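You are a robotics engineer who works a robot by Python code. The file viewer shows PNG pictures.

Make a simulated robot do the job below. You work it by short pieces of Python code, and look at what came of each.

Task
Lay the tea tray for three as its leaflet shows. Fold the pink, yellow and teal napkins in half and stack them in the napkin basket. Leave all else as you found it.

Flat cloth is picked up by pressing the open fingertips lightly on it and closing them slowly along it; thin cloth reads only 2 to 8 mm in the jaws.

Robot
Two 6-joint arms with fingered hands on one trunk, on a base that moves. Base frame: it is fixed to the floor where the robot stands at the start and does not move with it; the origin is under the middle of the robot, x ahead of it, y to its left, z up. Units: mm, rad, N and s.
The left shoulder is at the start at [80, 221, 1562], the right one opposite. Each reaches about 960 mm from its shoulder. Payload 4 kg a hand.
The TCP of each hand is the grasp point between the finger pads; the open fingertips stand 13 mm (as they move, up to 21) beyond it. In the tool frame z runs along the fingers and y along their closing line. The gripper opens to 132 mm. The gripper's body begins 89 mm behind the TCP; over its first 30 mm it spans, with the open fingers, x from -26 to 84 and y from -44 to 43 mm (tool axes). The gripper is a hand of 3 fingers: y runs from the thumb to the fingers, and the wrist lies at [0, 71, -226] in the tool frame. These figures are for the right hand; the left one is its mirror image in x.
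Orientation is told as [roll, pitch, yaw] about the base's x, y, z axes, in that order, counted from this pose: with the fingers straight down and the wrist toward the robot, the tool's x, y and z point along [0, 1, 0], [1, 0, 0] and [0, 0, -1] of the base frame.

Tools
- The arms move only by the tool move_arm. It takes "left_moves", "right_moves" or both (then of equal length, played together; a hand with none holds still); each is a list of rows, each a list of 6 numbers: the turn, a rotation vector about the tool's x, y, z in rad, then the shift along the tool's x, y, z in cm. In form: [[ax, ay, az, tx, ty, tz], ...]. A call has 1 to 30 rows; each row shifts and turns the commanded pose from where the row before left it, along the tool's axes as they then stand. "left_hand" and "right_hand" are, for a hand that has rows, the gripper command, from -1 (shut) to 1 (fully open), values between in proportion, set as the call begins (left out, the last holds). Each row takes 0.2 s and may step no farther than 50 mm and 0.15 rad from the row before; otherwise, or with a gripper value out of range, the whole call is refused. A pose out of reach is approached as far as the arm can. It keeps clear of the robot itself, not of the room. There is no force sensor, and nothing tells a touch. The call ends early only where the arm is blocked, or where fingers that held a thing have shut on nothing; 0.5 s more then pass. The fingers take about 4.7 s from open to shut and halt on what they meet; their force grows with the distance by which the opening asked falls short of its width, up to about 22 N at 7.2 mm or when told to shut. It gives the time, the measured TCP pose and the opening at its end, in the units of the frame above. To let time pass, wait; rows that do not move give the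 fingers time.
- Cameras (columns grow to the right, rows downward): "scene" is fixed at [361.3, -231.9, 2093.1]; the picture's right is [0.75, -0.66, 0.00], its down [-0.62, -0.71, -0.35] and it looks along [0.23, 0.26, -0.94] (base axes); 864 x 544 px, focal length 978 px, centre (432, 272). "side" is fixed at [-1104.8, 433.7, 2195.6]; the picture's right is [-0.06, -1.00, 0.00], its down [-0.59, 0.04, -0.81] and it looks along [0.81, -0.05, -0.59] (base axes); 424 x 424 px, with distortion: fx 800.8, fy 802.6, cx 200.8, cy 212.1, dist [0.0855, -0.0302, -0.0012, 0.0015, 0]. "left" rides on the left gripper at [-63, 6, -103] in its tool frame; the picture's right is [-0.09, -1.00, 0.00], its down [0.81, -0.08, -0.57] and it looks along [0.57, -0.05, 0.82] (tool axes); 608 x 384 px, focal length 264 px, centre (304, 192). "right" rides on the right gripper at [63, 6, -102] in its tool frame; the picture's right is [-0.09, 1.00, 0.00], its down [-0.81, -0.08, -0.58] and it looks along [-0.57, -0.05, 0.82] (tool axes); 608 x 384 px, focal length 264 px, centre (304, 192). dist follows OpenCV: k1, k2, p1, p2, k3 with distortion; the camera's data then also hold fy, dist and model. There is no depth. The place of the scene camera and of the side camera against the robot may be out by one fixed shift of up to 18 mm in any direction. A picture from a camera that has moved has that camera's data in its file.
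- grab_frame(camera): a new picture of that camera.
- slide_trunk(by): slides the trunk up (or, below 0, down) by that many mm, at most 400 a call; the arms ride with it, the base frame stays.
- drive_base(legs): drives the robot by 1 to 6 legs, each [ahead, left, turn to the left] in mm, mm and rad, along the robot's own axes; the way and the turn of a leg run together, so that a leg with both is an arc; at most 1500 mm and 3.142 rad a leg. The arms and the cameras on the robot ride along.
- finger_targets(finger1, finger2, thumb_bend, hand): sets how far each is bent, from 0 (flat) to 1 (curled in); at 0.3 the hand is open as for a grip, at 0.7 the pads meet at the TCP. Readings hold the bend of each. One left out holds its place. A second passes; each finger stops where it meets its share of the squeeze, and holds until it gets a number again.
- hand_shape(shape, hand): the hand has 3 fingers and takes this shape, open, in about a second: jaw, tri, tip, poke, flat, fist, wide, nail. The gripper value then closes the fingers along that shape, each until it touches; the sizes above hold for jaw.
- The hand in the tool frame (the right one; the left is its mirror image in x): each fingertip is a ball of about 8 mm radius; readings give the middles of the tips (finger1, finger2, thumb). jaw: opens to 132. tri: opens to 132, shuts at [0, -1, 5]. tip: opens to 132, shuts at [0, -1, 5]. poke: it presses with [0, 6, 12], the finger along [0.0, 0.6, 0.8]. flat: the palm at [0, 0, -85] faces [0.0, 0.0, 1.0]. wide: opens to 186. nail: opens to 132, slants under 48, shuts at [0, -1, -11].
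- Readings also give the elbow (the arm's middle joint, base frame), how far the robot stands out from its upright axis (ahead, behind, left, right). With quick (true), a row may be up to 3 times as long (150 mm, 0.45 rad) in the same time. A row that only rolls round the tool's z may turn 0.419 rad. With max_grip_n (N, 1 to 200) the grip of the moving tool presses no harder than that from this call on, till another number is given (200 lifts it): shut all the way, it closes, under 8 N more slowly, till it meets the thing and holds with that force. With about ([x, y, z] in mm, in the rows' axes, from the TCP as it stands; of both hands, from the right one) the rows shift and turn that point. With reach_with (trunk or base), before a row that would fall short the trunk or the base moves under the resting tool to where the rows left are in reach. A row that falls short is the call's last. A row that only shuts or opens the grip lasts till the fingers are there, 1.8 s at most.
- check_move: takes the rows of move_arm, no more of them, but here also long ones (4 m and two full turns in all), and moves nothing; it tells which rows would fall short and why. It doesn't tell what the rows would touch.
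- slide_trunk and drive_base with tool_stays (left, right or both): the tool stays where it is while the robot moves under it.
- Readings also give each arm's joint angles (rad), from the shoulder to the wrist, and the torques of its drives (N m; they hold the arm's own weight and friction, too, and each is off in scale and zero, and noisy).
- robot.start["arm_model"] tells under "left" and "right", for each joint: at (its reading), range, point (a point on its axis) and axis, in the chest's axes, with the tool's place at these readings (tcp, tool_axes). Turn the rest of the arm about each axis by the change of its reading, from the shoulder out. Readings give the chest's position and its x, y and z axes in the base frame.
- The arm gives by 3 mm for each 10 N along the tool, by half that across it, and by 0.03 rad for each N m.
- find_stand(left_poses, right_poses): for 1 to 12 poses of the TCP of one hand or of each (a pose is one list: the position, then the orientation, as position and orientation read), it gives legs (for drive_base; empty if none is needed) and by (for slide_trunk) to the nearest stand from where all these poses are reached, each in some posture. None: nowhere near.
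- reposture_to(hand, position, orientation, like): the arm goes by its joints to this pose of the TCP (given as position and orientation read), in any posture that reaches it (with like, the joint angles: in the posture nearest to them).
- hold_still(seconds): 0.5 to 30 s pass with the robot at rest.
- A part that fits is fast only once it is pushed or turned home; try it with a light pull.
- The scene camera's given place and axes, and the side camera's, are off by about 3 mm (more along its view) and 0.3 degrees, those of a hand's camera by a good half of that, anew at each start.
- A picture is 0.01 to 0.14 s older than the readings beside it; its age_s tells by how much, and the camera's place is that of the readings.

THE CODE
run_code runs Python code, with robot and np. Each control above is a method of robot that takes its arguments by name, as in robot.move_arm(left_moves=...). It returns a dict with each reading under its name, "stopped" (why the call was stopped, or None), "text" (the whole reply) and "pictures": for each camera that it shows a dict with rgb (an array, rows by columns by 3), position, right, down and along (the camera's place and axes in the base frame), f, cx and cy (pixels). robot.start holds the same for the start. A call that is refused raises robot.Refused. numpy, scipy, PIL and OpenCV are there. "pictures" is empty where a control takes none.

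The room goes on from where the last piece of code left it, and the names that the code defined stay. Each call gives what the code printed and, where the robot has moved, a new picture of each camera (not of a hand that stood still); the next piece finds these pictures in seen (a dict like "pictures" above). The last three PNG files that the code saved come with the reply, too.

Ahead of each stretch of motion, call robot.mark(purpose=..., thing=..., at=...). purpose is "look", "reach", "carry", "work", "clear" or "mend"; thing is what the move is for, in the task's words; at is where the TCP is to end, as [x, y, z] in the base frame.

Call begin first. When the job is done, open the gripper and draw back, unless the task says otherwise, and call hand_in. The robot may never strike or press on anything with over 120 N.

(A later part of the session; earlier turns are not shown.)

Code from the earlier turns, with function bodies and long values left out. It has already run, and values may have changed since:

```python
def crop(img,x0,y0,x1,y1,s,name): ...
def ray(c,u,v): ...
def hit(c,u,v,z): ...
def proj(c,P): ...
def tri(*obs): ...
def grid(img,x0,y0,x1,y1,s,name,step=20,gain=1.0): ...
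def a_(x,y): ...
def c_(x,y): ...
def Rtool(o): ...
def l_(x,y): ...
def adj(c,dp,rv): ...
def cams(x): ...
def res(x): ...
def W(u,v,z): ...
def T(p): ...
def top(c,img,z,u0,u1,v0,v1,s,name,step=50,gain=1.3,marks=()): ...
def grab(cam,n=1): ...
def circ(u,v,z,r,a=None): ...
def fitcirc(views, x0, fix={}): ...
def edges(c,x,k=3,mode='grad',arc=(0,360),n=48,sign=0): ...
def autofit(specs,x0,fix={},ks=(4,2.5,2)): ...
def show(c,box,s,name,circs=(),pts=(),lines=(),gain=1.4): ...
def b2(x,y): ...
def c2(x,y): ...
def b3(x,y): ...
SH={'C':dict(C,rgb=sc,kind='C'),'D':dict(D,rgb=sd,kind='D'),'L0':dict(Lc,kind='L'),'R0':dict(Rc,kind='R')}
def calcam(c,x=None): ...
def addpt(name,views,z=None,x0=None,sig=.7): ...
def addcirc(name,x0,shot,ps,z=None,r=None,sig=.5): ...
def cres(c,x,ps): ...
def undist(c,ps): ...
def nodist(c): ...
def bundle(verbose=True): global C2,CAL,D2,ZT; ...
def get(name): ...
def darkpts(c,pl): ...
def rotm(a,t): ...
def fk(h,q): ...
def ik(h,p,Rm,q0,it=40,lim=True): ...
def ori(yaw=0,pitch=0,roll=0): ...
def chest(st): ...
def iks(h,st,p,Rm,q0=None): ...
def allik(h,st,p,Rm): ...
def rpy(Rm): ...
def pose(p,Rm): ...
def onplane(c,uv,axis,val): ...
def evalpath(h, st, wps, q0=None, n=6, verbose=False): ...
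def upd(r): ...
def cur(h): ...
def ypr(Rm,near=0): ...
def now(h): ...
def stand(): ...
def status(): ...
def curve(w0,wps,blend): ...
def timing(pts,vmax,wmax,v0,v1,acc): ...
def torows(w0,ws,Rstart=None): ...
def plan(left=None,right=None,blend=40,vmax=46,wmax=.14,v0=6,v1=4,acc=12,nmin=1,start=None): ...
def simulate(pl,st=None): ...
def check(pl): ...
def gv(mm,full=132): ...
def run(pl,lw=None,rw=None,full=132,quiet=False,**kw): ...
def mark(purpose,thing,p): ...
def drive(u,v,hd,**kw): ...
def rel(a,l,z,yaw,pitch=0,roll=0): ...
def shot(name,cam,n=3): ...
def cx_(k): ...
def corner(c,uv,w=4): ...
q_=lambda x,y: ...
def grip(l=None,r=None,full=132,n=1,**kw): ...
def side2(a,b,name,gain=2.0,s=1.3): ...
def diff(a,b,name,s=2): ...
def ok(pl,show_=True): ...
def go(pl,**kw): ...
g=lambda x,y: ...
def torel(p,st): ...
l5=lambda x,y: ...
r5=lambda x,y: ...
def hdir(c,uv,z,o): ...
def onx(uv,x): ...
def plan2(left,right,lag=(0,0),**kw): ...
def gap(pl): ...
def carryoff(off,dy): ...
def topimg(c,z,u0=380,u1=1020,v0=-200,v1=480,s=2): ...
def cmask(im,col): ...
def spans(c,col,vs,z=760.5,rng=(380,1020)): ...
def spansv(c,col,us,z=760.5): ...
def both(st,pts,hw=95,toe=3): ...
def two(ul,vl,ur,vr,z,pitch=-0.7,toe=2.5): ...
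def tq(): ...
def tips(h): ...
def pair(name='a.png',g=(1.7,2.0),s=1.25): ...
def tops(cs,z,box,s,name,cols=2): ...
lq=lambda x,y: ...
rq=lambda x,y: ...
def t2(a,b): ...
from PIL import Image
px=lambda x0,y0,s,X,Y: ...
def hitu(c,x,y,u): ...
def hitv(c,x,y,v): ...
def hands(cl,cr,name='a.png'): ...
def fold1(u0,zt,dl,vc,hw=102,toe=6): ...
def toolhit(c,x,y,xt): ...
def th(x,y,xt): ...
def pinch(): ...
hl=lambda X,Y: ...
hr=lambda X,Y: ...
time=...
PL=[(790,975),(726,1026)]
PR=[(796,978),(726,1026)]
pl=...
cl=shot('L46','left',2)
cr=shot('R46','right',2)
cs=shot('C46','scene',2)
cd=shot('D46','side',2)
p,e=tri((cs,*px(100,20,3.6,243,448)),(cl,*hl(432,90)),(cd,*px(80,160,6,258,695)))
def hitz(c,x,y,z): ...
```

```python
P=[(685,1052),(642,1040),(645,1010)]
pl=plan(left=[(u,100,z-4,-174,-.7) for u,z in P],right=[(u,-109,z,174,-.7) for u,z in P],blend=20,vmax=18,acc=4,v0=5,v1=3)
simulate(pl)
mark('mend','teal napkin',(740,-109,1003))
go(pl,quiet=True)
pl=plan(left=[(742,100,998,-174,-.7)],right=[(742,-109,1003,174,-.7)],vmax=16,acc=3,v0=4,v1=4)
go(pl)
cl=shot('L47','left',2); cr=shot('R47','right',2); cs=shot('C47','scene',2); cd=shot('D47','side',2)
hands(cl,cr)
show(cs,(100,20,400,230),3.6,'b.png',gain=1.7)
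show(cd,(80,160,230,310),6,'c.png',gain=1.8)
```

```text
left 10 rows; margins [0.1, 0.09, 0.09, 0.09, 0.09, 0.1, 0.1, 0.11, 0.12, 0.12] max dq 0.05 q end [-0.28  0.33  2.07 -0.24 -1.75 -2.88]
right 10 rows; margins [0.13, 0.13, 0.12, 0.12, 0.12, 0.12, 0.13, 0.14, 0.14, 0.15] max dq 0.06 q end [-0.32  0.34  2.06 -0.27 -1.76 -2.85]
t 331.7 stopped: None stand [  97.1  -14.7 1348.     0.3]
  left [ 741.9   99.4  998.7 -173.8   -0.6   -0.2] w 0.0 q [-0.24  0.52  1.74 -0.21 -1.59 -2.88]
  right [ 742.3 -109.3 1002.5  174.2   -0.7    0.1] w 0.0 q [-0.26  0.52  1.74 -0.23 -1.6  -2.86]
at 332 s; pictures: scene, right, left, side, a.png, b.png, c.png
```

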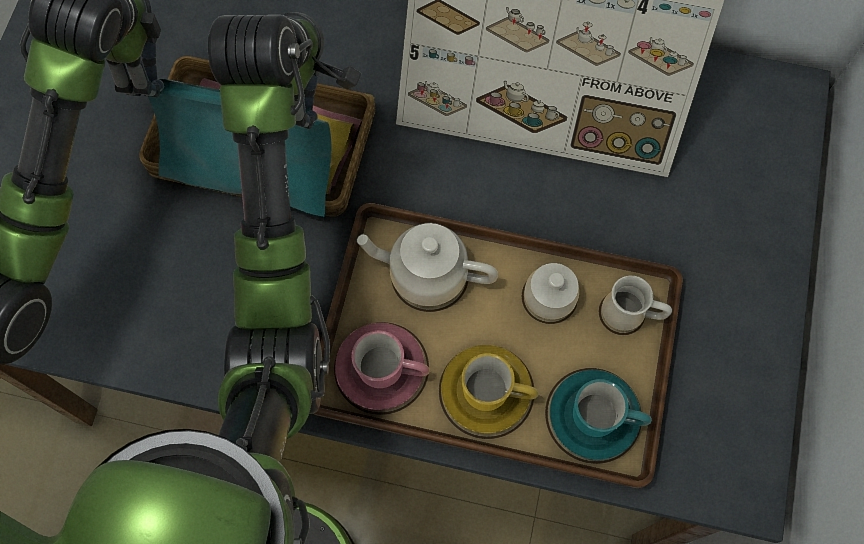

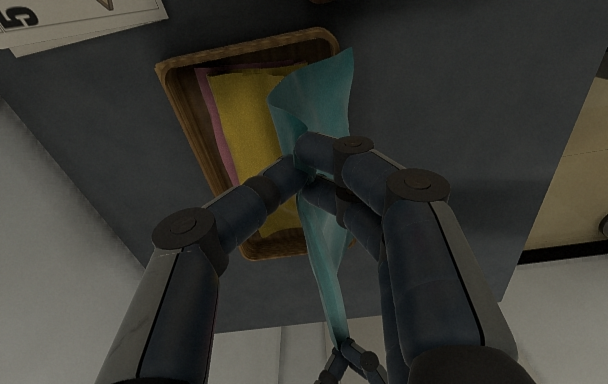

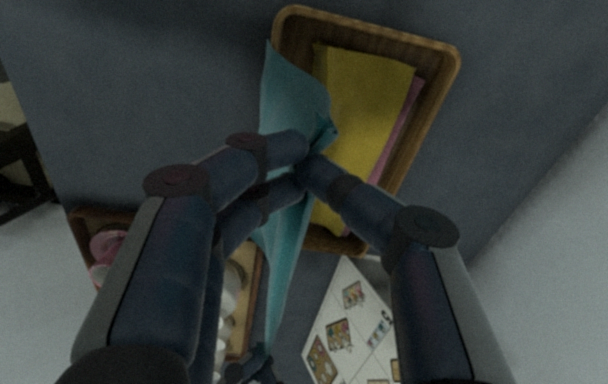

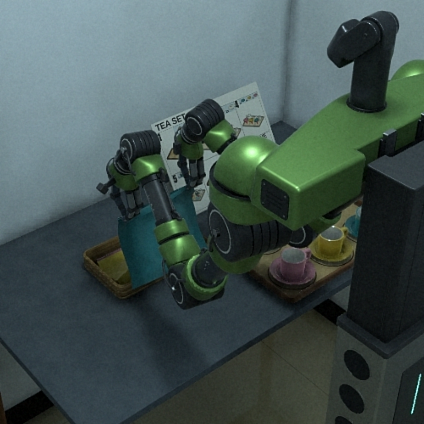

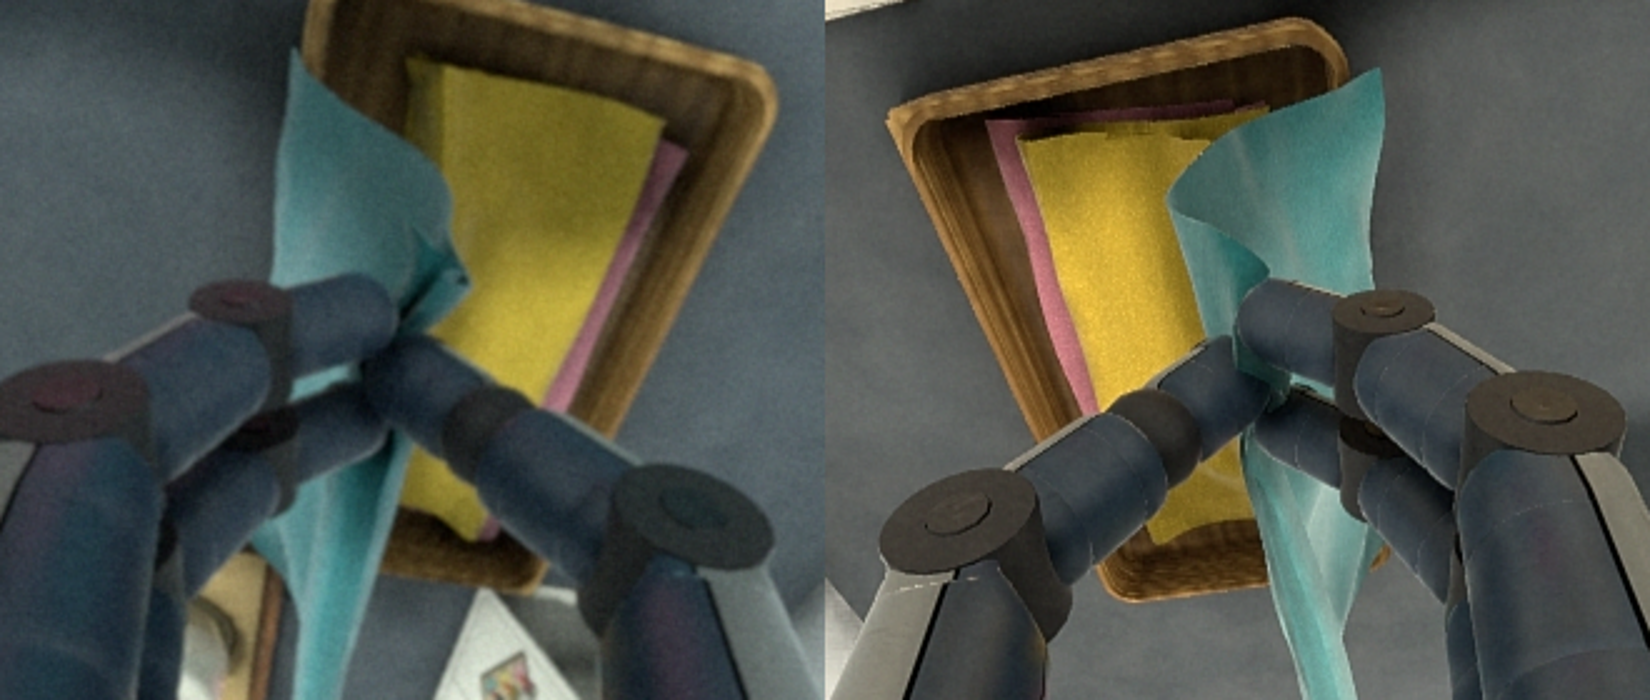

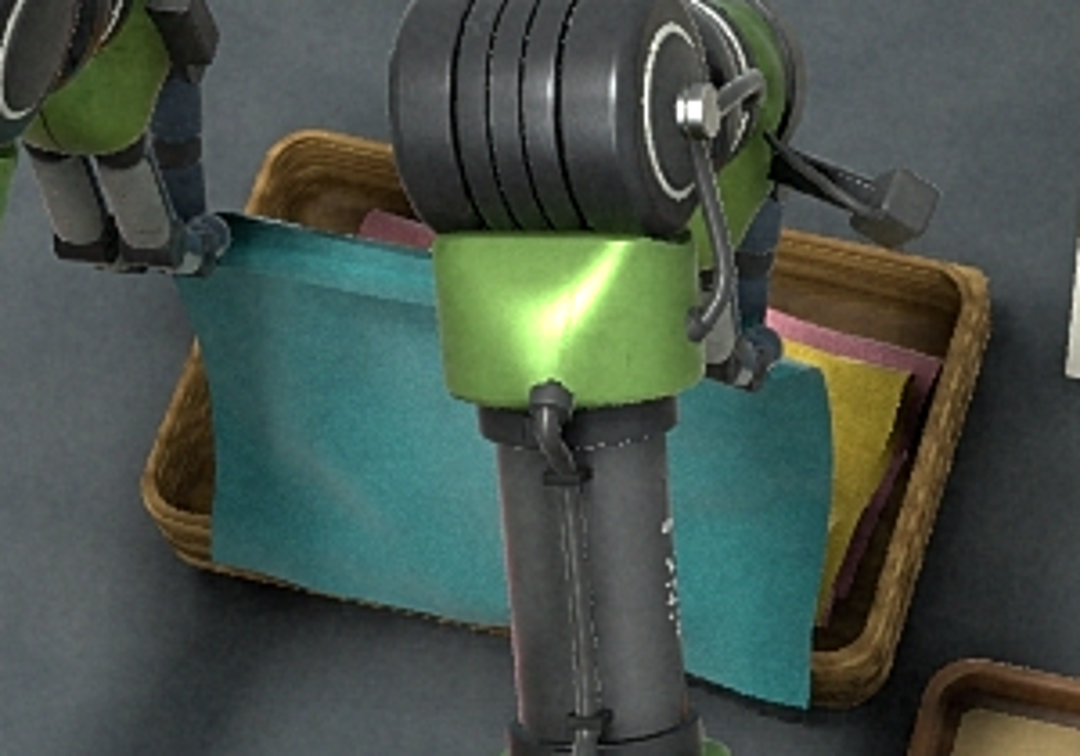

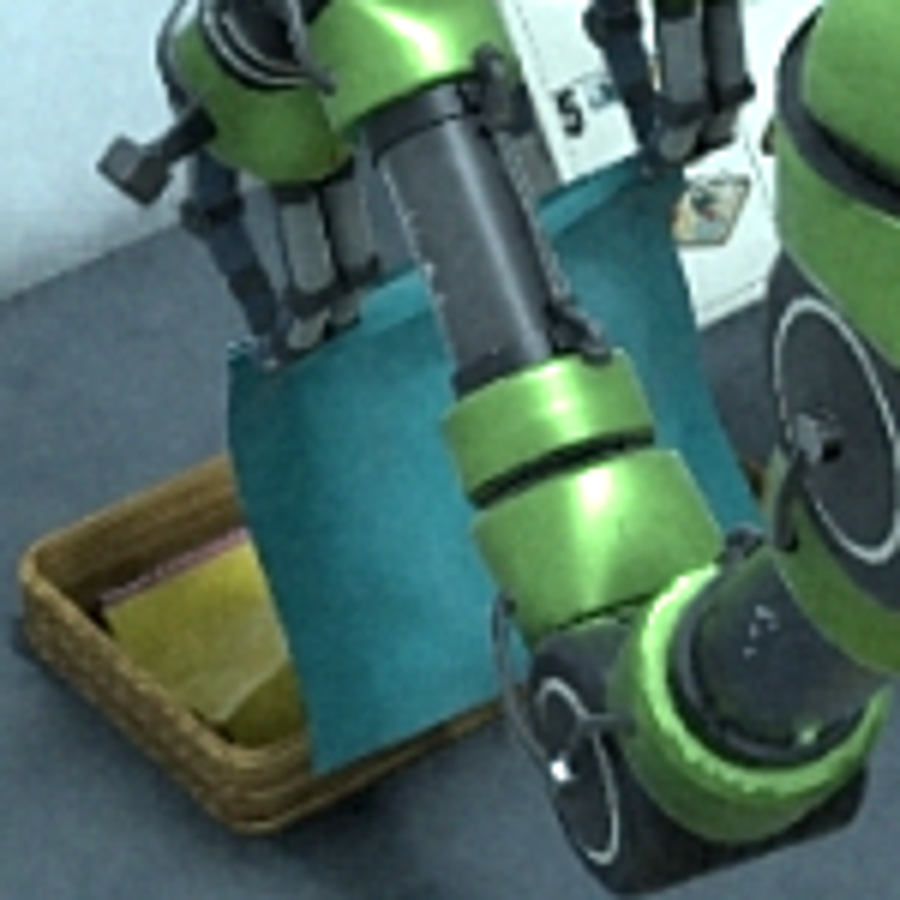

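```python
p,e=tri((cs,*px(100,20,3.6,808,708)),(cr,*hr(1379,67)));print('R low',T(p).round(),e)
p,e=tri((cs,*px(100,20,3.6,212,562)),(cl,*hl(293,47)),(cd,*px(80,160,6,316,775)));print('L low',T(p).round(),e)
for X,Y in((350,597),(500,623),(690,673)): print((X,Y),[hitu(cs,*px(100,20,3.6,X,Y),u) for u in (685,692)])
```

```text
R low [ 683. -130.  796.] [0.1, 0.1]
L low [694. 126. 791.] [0.6, 0.8, 0.6]
(350, 597) [array([685.,  61., 807.]), array([692.,  67., 789.])]
(500, 623) [array([685.,  -4., 813.]), array([692.,   2., 795.])]
(690, 673) [array([685., -81., 802.]), array([692., -77., 785.])]
at 332 s; pictures: none, as the robot has not moved
```

```python
PL=[(792,972),(862,882)];PR=[(793,977),(863,886)]
pl=plan(left=[(u,101,z,-174,-.7) for u,z in PL],right=[(u,-108,z,174,-.7) for u,z in PR],blend=20,vmax=16,acc=3,v0=4,v1=4)
mark('work','teal napkin',(863,-108,886))
go(pl)
cl=shot('L48','left',3); cr=shot('R48','right',3); cs=shot('C48','scene',3); cd=shot('D48','side',3)
tops([(cl,1.8),(cr,2.2),(cs,1.7),(cd,1.8)],777,(680,920,-180,190),2,'a.png')
show(cs,(160,40,380,200),5,'c.png',gain=1.9)
```

```text
t 335.0 stopped: None stand [  97.1  -14.7 1348.     0.3]
  left [ 862.6  101.   881.8 -174.3   -0.7   -0.1] w 0.0 q [-0.19  0.74  0.99 -0.2  -1.06 -2.82]
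  right [ 863.5 -108.6  886.8  174.2   -0.7    0.1] w 0.0 q [-0.21  0.75  0.98 -0.22 -1.08 -2.79]
at 335 s; pictures: scene, right, left, side, a.png, c.png
```

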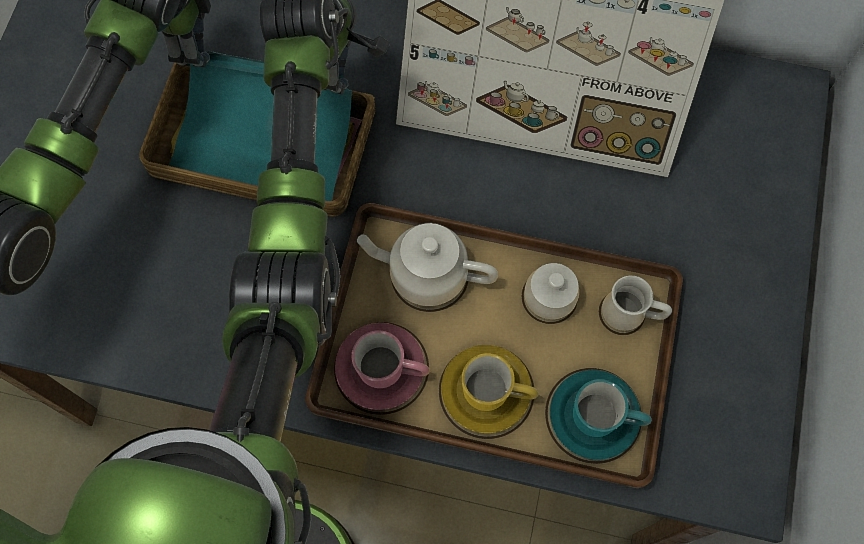

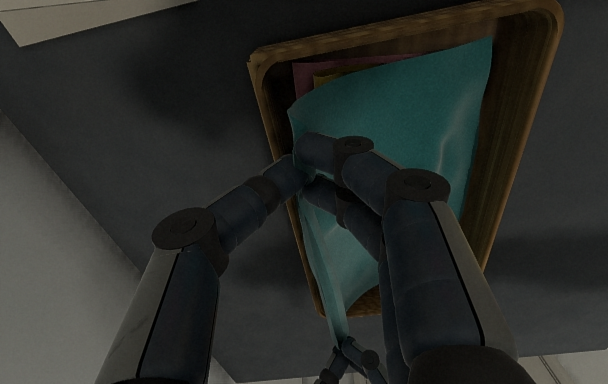

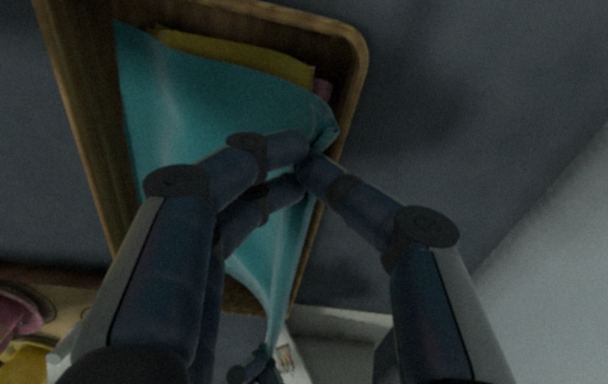

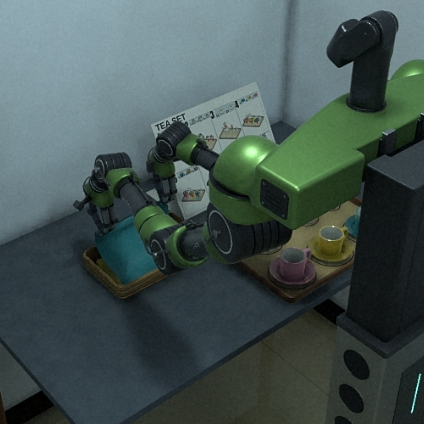

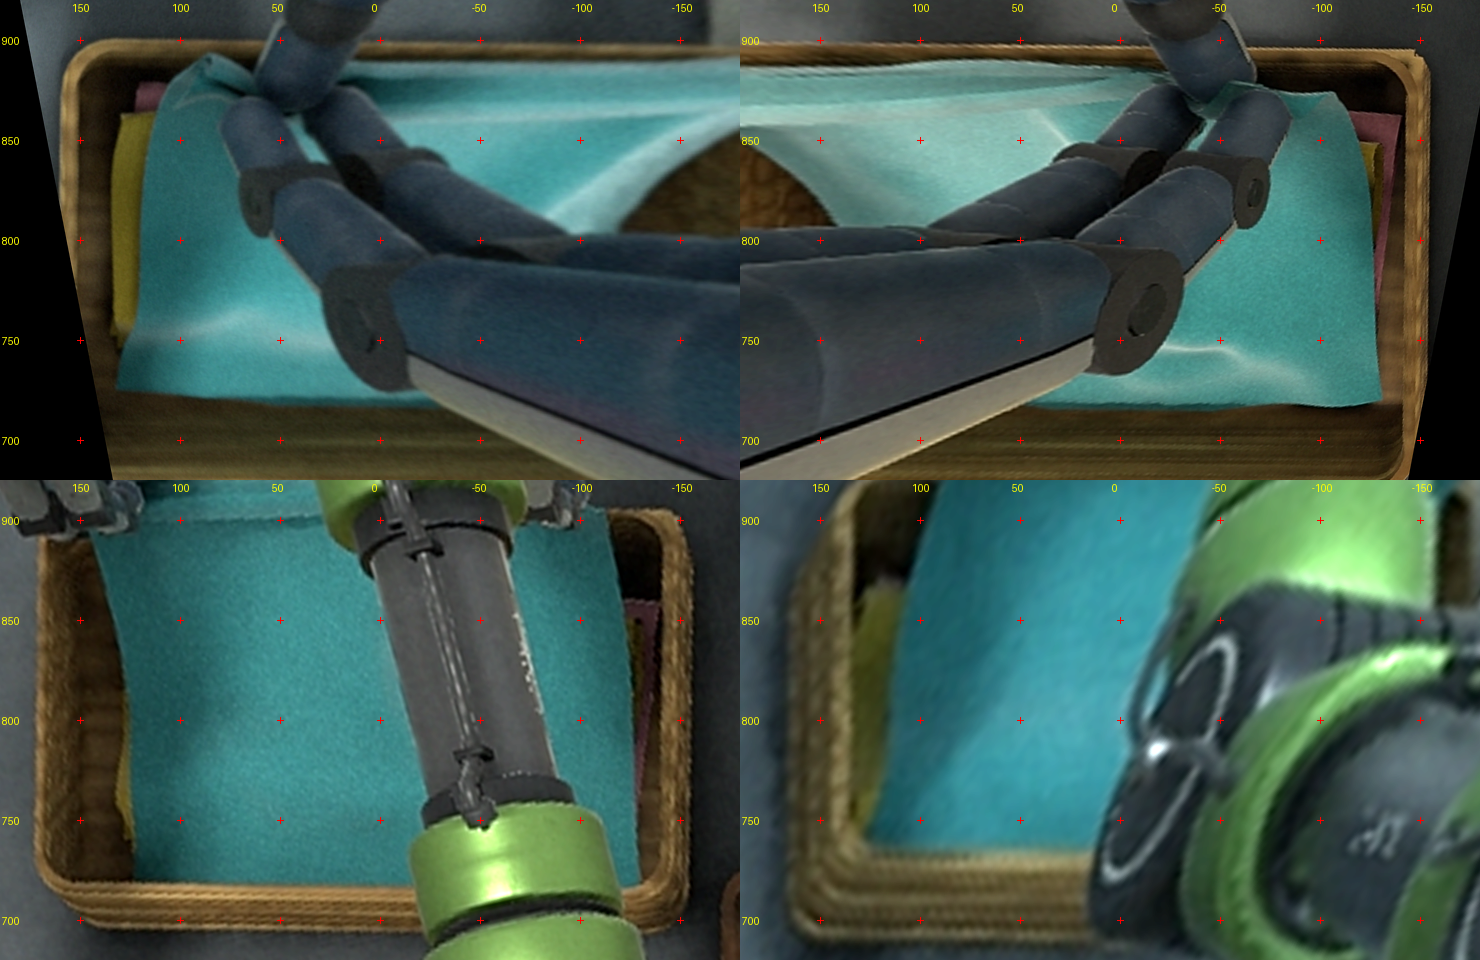

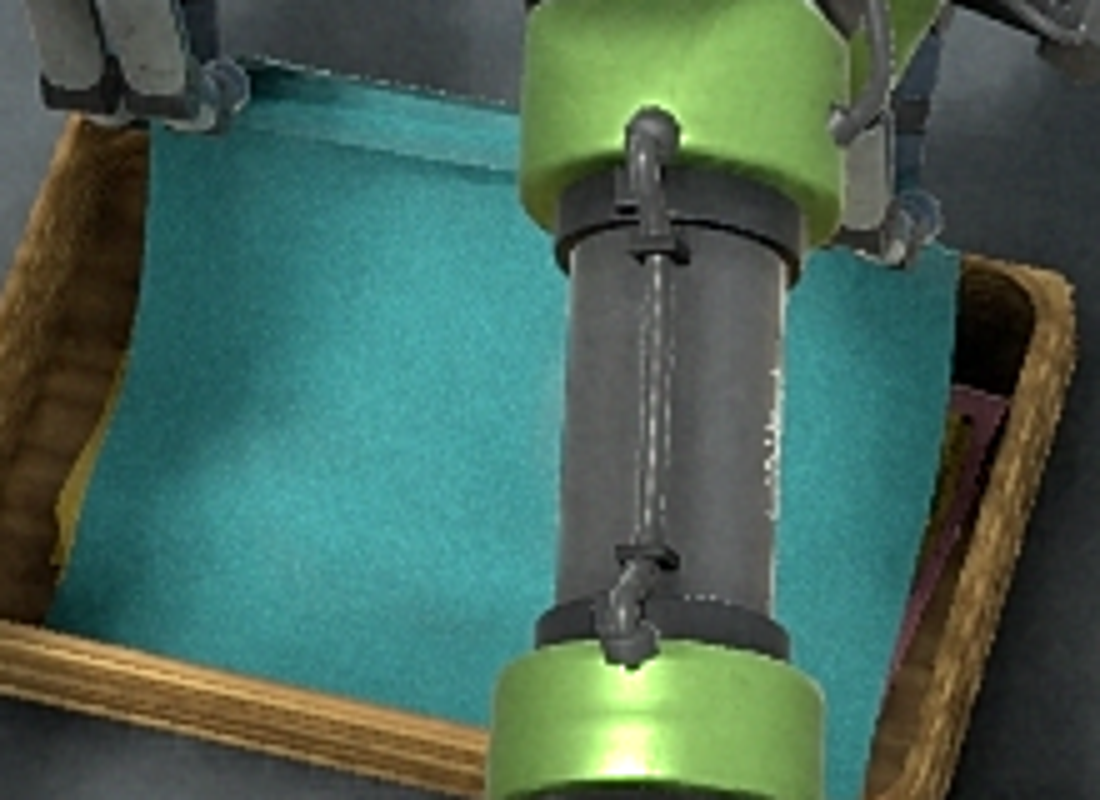

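```python
c13=calcam(SH['C13']);d23=calcam(SH['D23'])
pb=T(hit(c13,397,124,762));
o,d=ray(d23,151.5,122);print('leaflet bottom left',pb.round(),'top left on v plane',hitv(d23,151.5,122,pb[1]))
pt=hitv(d23,151.5,122,pb[1]);uat=lambda z: pb[0]+(pt[0]-pb[0])*(z-762)/(pt[2]-762)
print('leaflet u at z 985,1005',uat(985),uat(1005))
if uat(985)>882+45:
    pl=plan(left=[(881,101,900,-174,-.7)],right=[(882,-108,905,174,-.7)],vmax=10,acc=3,v0=4,v1=3)
    mark('work','teal napkin',(882,-108,905))
    go(pl)
    cl=shot('L49','left',3); cr=shot('R49','right',3); cs=shot('C49','scene',3); cd=shot('D49','side',3)
    tops([(cl,1.8),(cr,2.2),(cs,1.7),(cd,1.8)],772,(680,920,-180,190),2,'a.png')
```

```text
leaflet bottom left [ 872. -192.  762.] top left on v plane [1018. -192. 1032.]
leaflet u at z 985,1005 992.5145068989016 1003.35939758022
t 336.5 stopped: None stand [  97.1  -14.7 1348.     0.3]
  left [ 880.9  100.9  899.7 -174.3   -0.6   -0.1] w 0.0 q [-0.18  0.81  0.91 -0.2  -1.05 -2.82]
  right [ 882.1 -107.9  905.   173.7   -0.7    0.1] w 0.0 q [-0.2   0.82  0.9  -0.23 -1.07 -2.78]
at 337 s; pictures: scene, right, left, side, a.png
```

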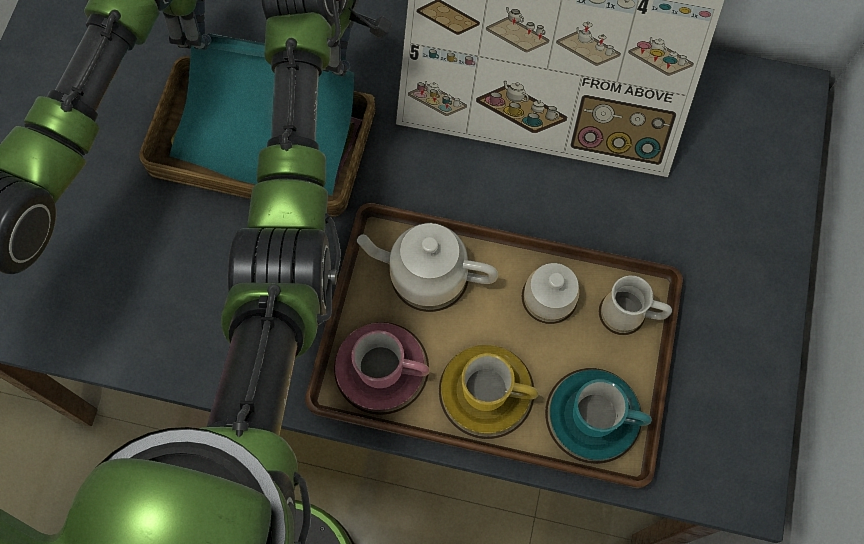

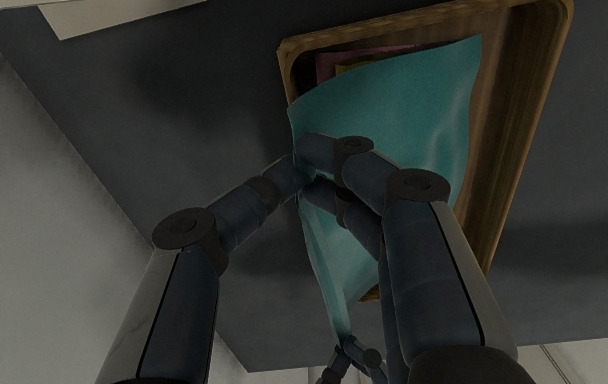

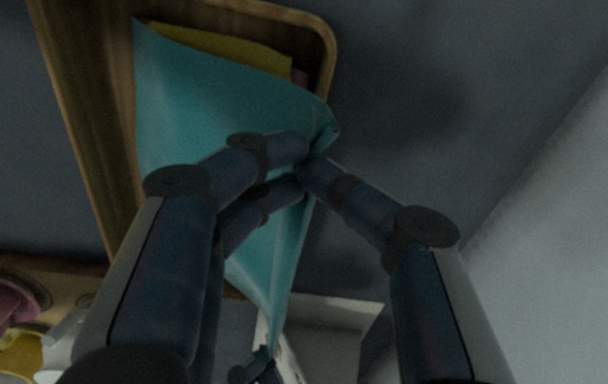

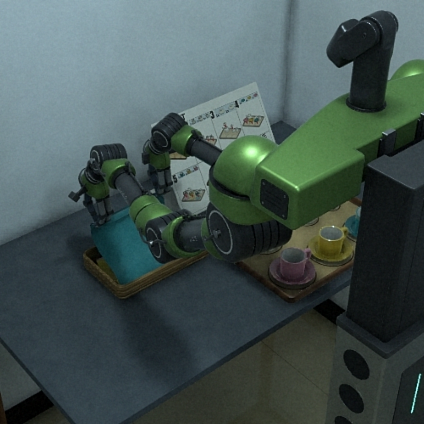

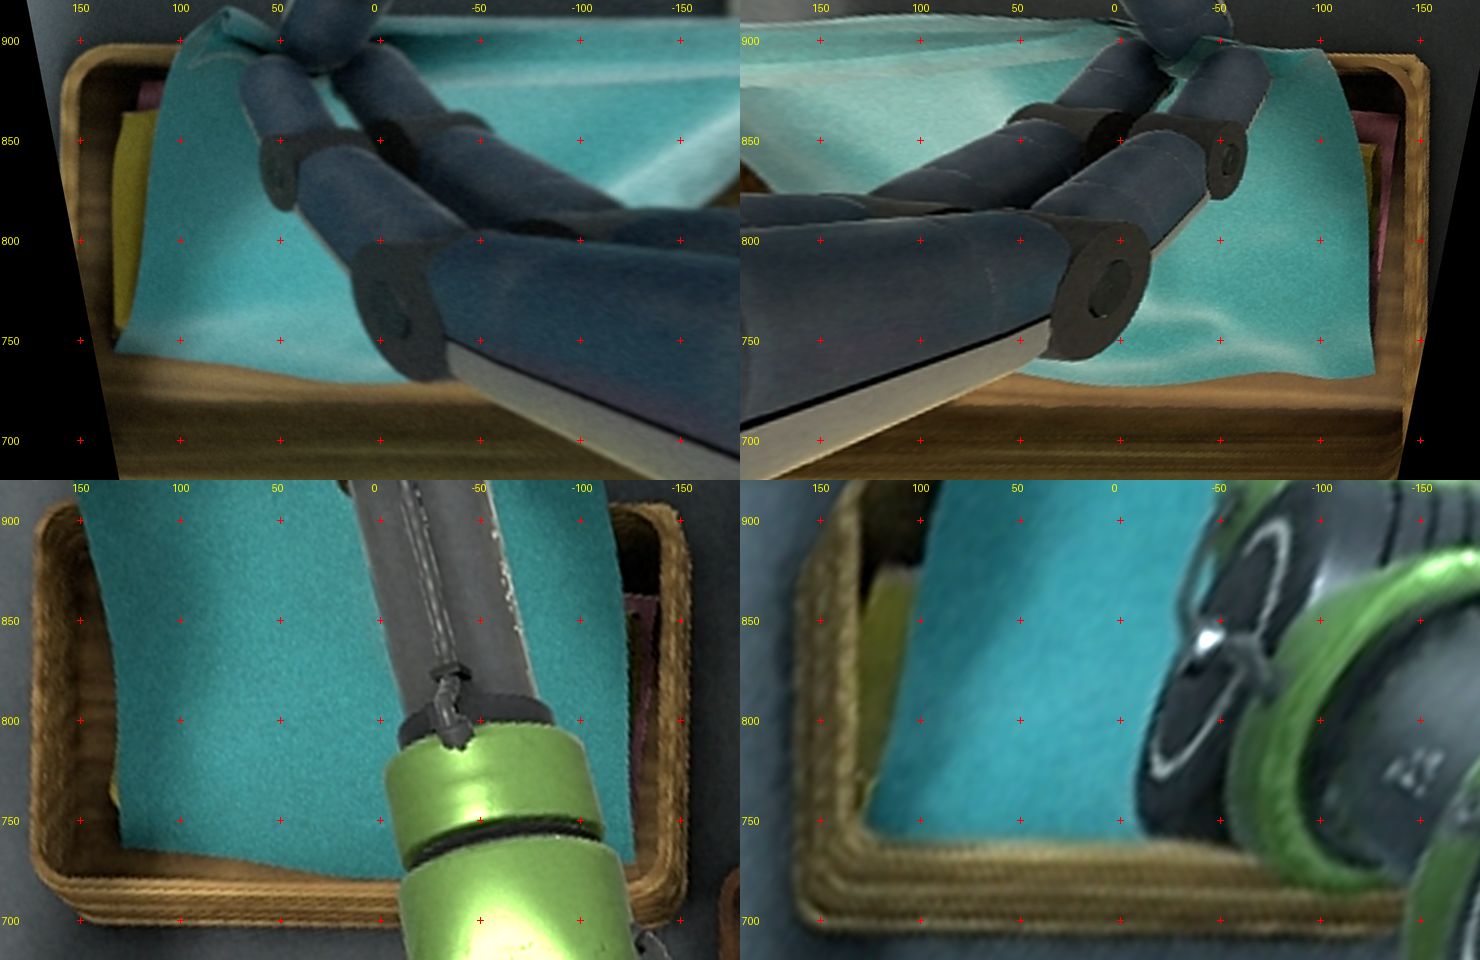

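```python
PL=[(842,860,-6),(804,829,-15),(783,816,-20)];PR=[(828,858,-6),(786,825,-15),(763,810,-20)]
pl=plan(left=[(u,100,z,-174,p) for u,z,p in PL],right=[(u,-107.5,z,174,p) for u,z,p in PR],blend=20,vmax=20,acc=5,v0=5,v1=3)
simulate(pl);print([round(float(np.linalg.norm(a[:3]-b[:3])),1) for a,b in zip(pl['left']['ws'],pl['right']['ws'])])
print('tool z',T(ori(174,-20,0)[:,2]).round(2) if np.shape(ori(174,-20,0))==(3,3) else ori(174,-20,0))
```

```text
left 11 rows; margins [0.18, 0.18, 0.18, 0.18, 0.18, 0.18, 0.17, 0.17, 0.17, 0.16, 0.16] max dq 0.04 q end [-0.19  0.77  0.76 -0.14 -1.2  -2.84]
right 11 rows; margins [0.23, 0.23, 0.22, 0.22, 0.22, 0.21, 0.21, 0.21, 0.2, 0.2, 0.2] max dq 0.04 q end [-0.22  0.69  0.88 -0.15 -1.25 -2.8 ]
[208.7, 208.5, 208.2, 208.0, 207.8, 207.8, 207.9, 208.1, 208.3, 208.5, 208.5]
tool z [-0.34 -0.   -0.94]
at 337 s; pictures: none, as the robot has not moved
```

```python
mark('work','teal napkin',(763,-107.5,810))
go(pl)
cl=shot('L50','left',3); cr=shot('R50','right',3); cs=shot('C50','scene',3); cd=shot('D50','side',3)
tops([(cl,1.8),(cr,2.2),(cs,1.7),(cd,1.8)],780,(680,920,-180,190),2,'a.png')
Image.fromarray(np.clip(np.hstack([cl['rgb'][20:384,130:500]*2.0,cr['rgb'][20:384,110:480]*2.6]),0,255).astype(np.uint8)).resize((1702,837),Image.BICUBIC).save('b.png')
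print(tips('left'),tips('right'))
```

```text
t 339.3 stopped: None stand [  97.1  -14.7 1348.     0.3]
  left [ 783.1   99.9  816.  -173.7  -20.     0.1] w 0.0 q [-0.19  0.75  0.81 -0.14 -1.22 -2.83]
  right [ 763.3 -107.6  809.8  174.1  -19.8   -0.3] w 0.0 q [-0.22  0.67  0.92 -0.15 -1.27 -2.81]
[[772.6 111.2 813.6]
 [775.5  87.6 812. ]
 [786.  100.5 810.9]] [[ 753.6 -119.3  806.7]
 [ 756.   -95.1  805.7]
 [ 766.  -108.9  803. ]]
at 340 s; pictures: scene, right, left, side, a.png, b.png
```

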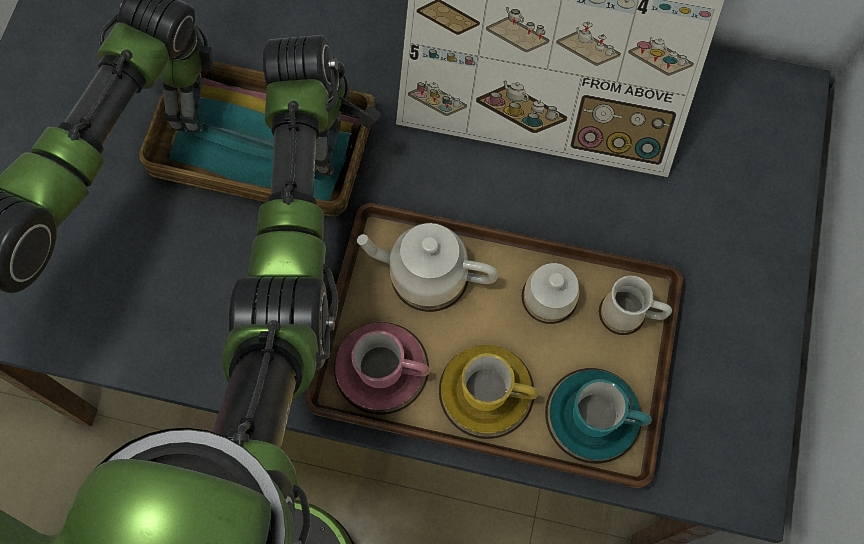

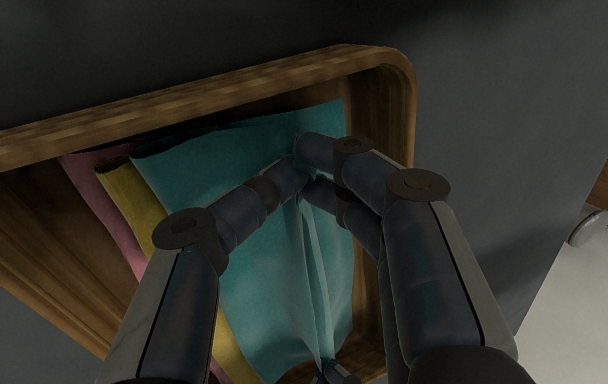

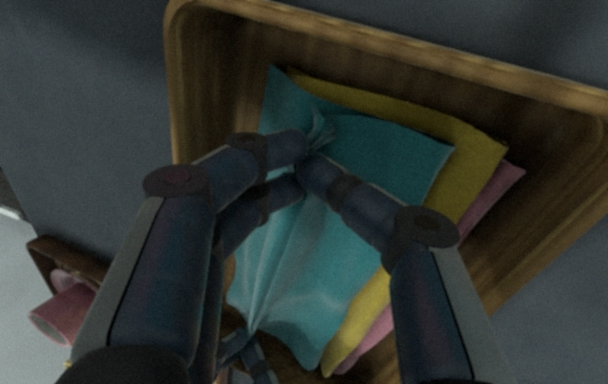

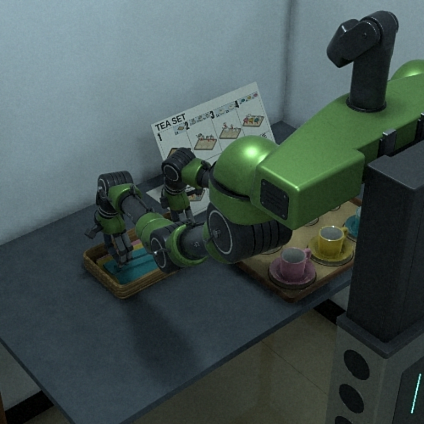

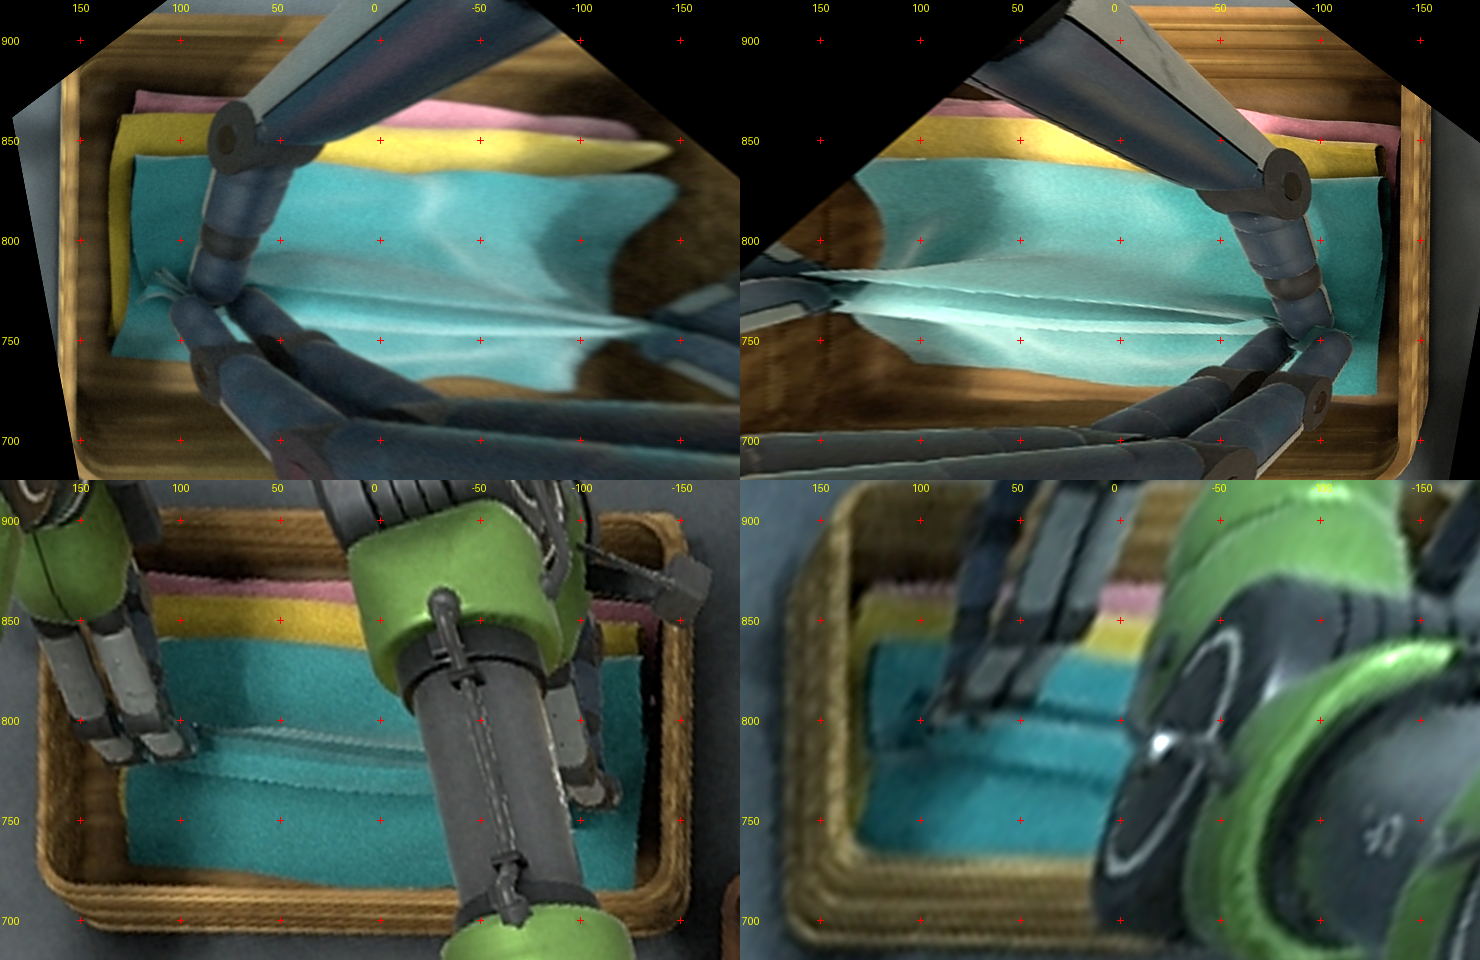

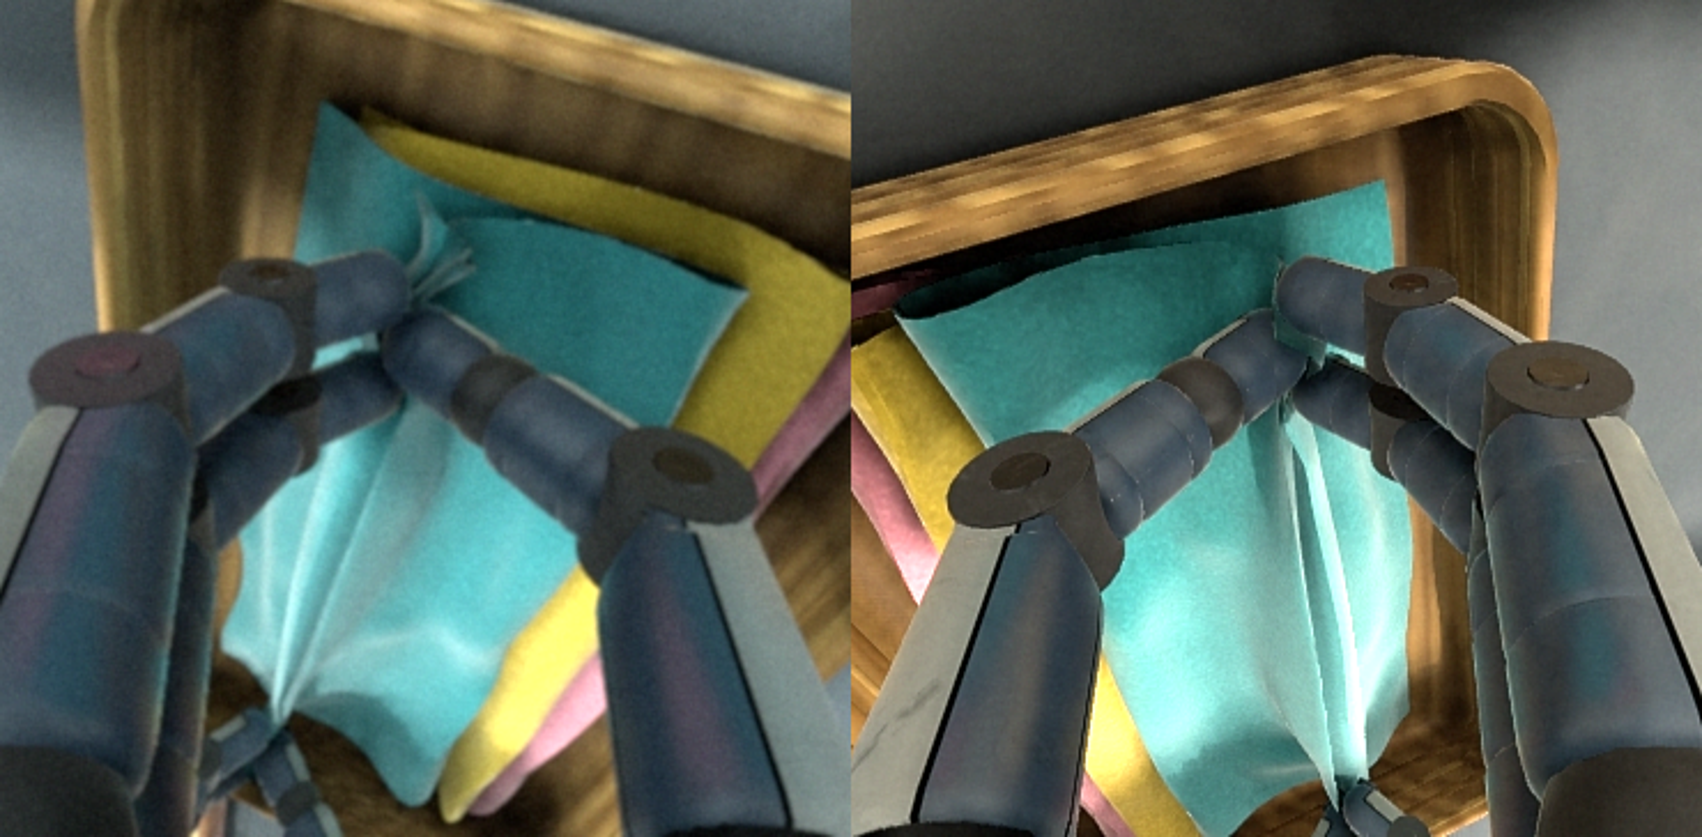

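```python
mark('clear','teal napkin',(770,-112,900))
grip(l=28,r=28,max_grip_n=200)
pl=plan(left=[(796,100,856,-174,-17),(770,112,915,-174,-4)],right=[(776,-107.5,850,174,-17),(760,-112,915,174,-4)],blend=25,vmax=28,acc=7,v0=6,v1=4)
go(pl,lw=48,rw=48)
cl=shot('L51','left',3); cr=shot('R51','right',3); cs=shot('C51','scene',4); cd=shot('D51','side',3)
tops([(cl,1.8),(cr,2.2),(cs,1.7),(cd,1.8)],782,(680,920,-180,190),2,'a.png')
Image.fromarray(np.clip(np.hstack([cl['rgb'][0:330,150:520]*2.0,cr['rgb'][0:330,90:460]*2.4]),0,255).astype(np.uint8)).resize((1702,759),Image.BICUBIC).save('b.png')
```

```text
t 341.2 stopped: None stand [  97.1  -14.7 1348.     0.3]
  left [ 782.7   98.9  815.9 -173.7  -20.     0.1] w 29.4 q [-0.19  0.74  0.81 -0.14 -1.22 -2.83]
  right [ 762.8 -108.   809.5  174.   -19.8   -0.2] w 27.3 q [-0.22  0.67  0.93 -0.15 -1.27 -2.81]
t 343.2 stopped: None stand [  97.1  -14.7 1348.     0.3]
  left [ 769.7  112.3  915.5 -173.7   -4.1   -0.1] w 48.6 q [-0.2   0.52  1.48 -0.18 -1.4  -2.87]
  right [ 759.8 -112.   915.2  174.1   -4.2    0. ] w 47.2 q [-0.24  0.5   1.51 -0.21 -1.41 -2.83]
at 343 s; pictures: scene, right, left, side, a.png, b.png
```

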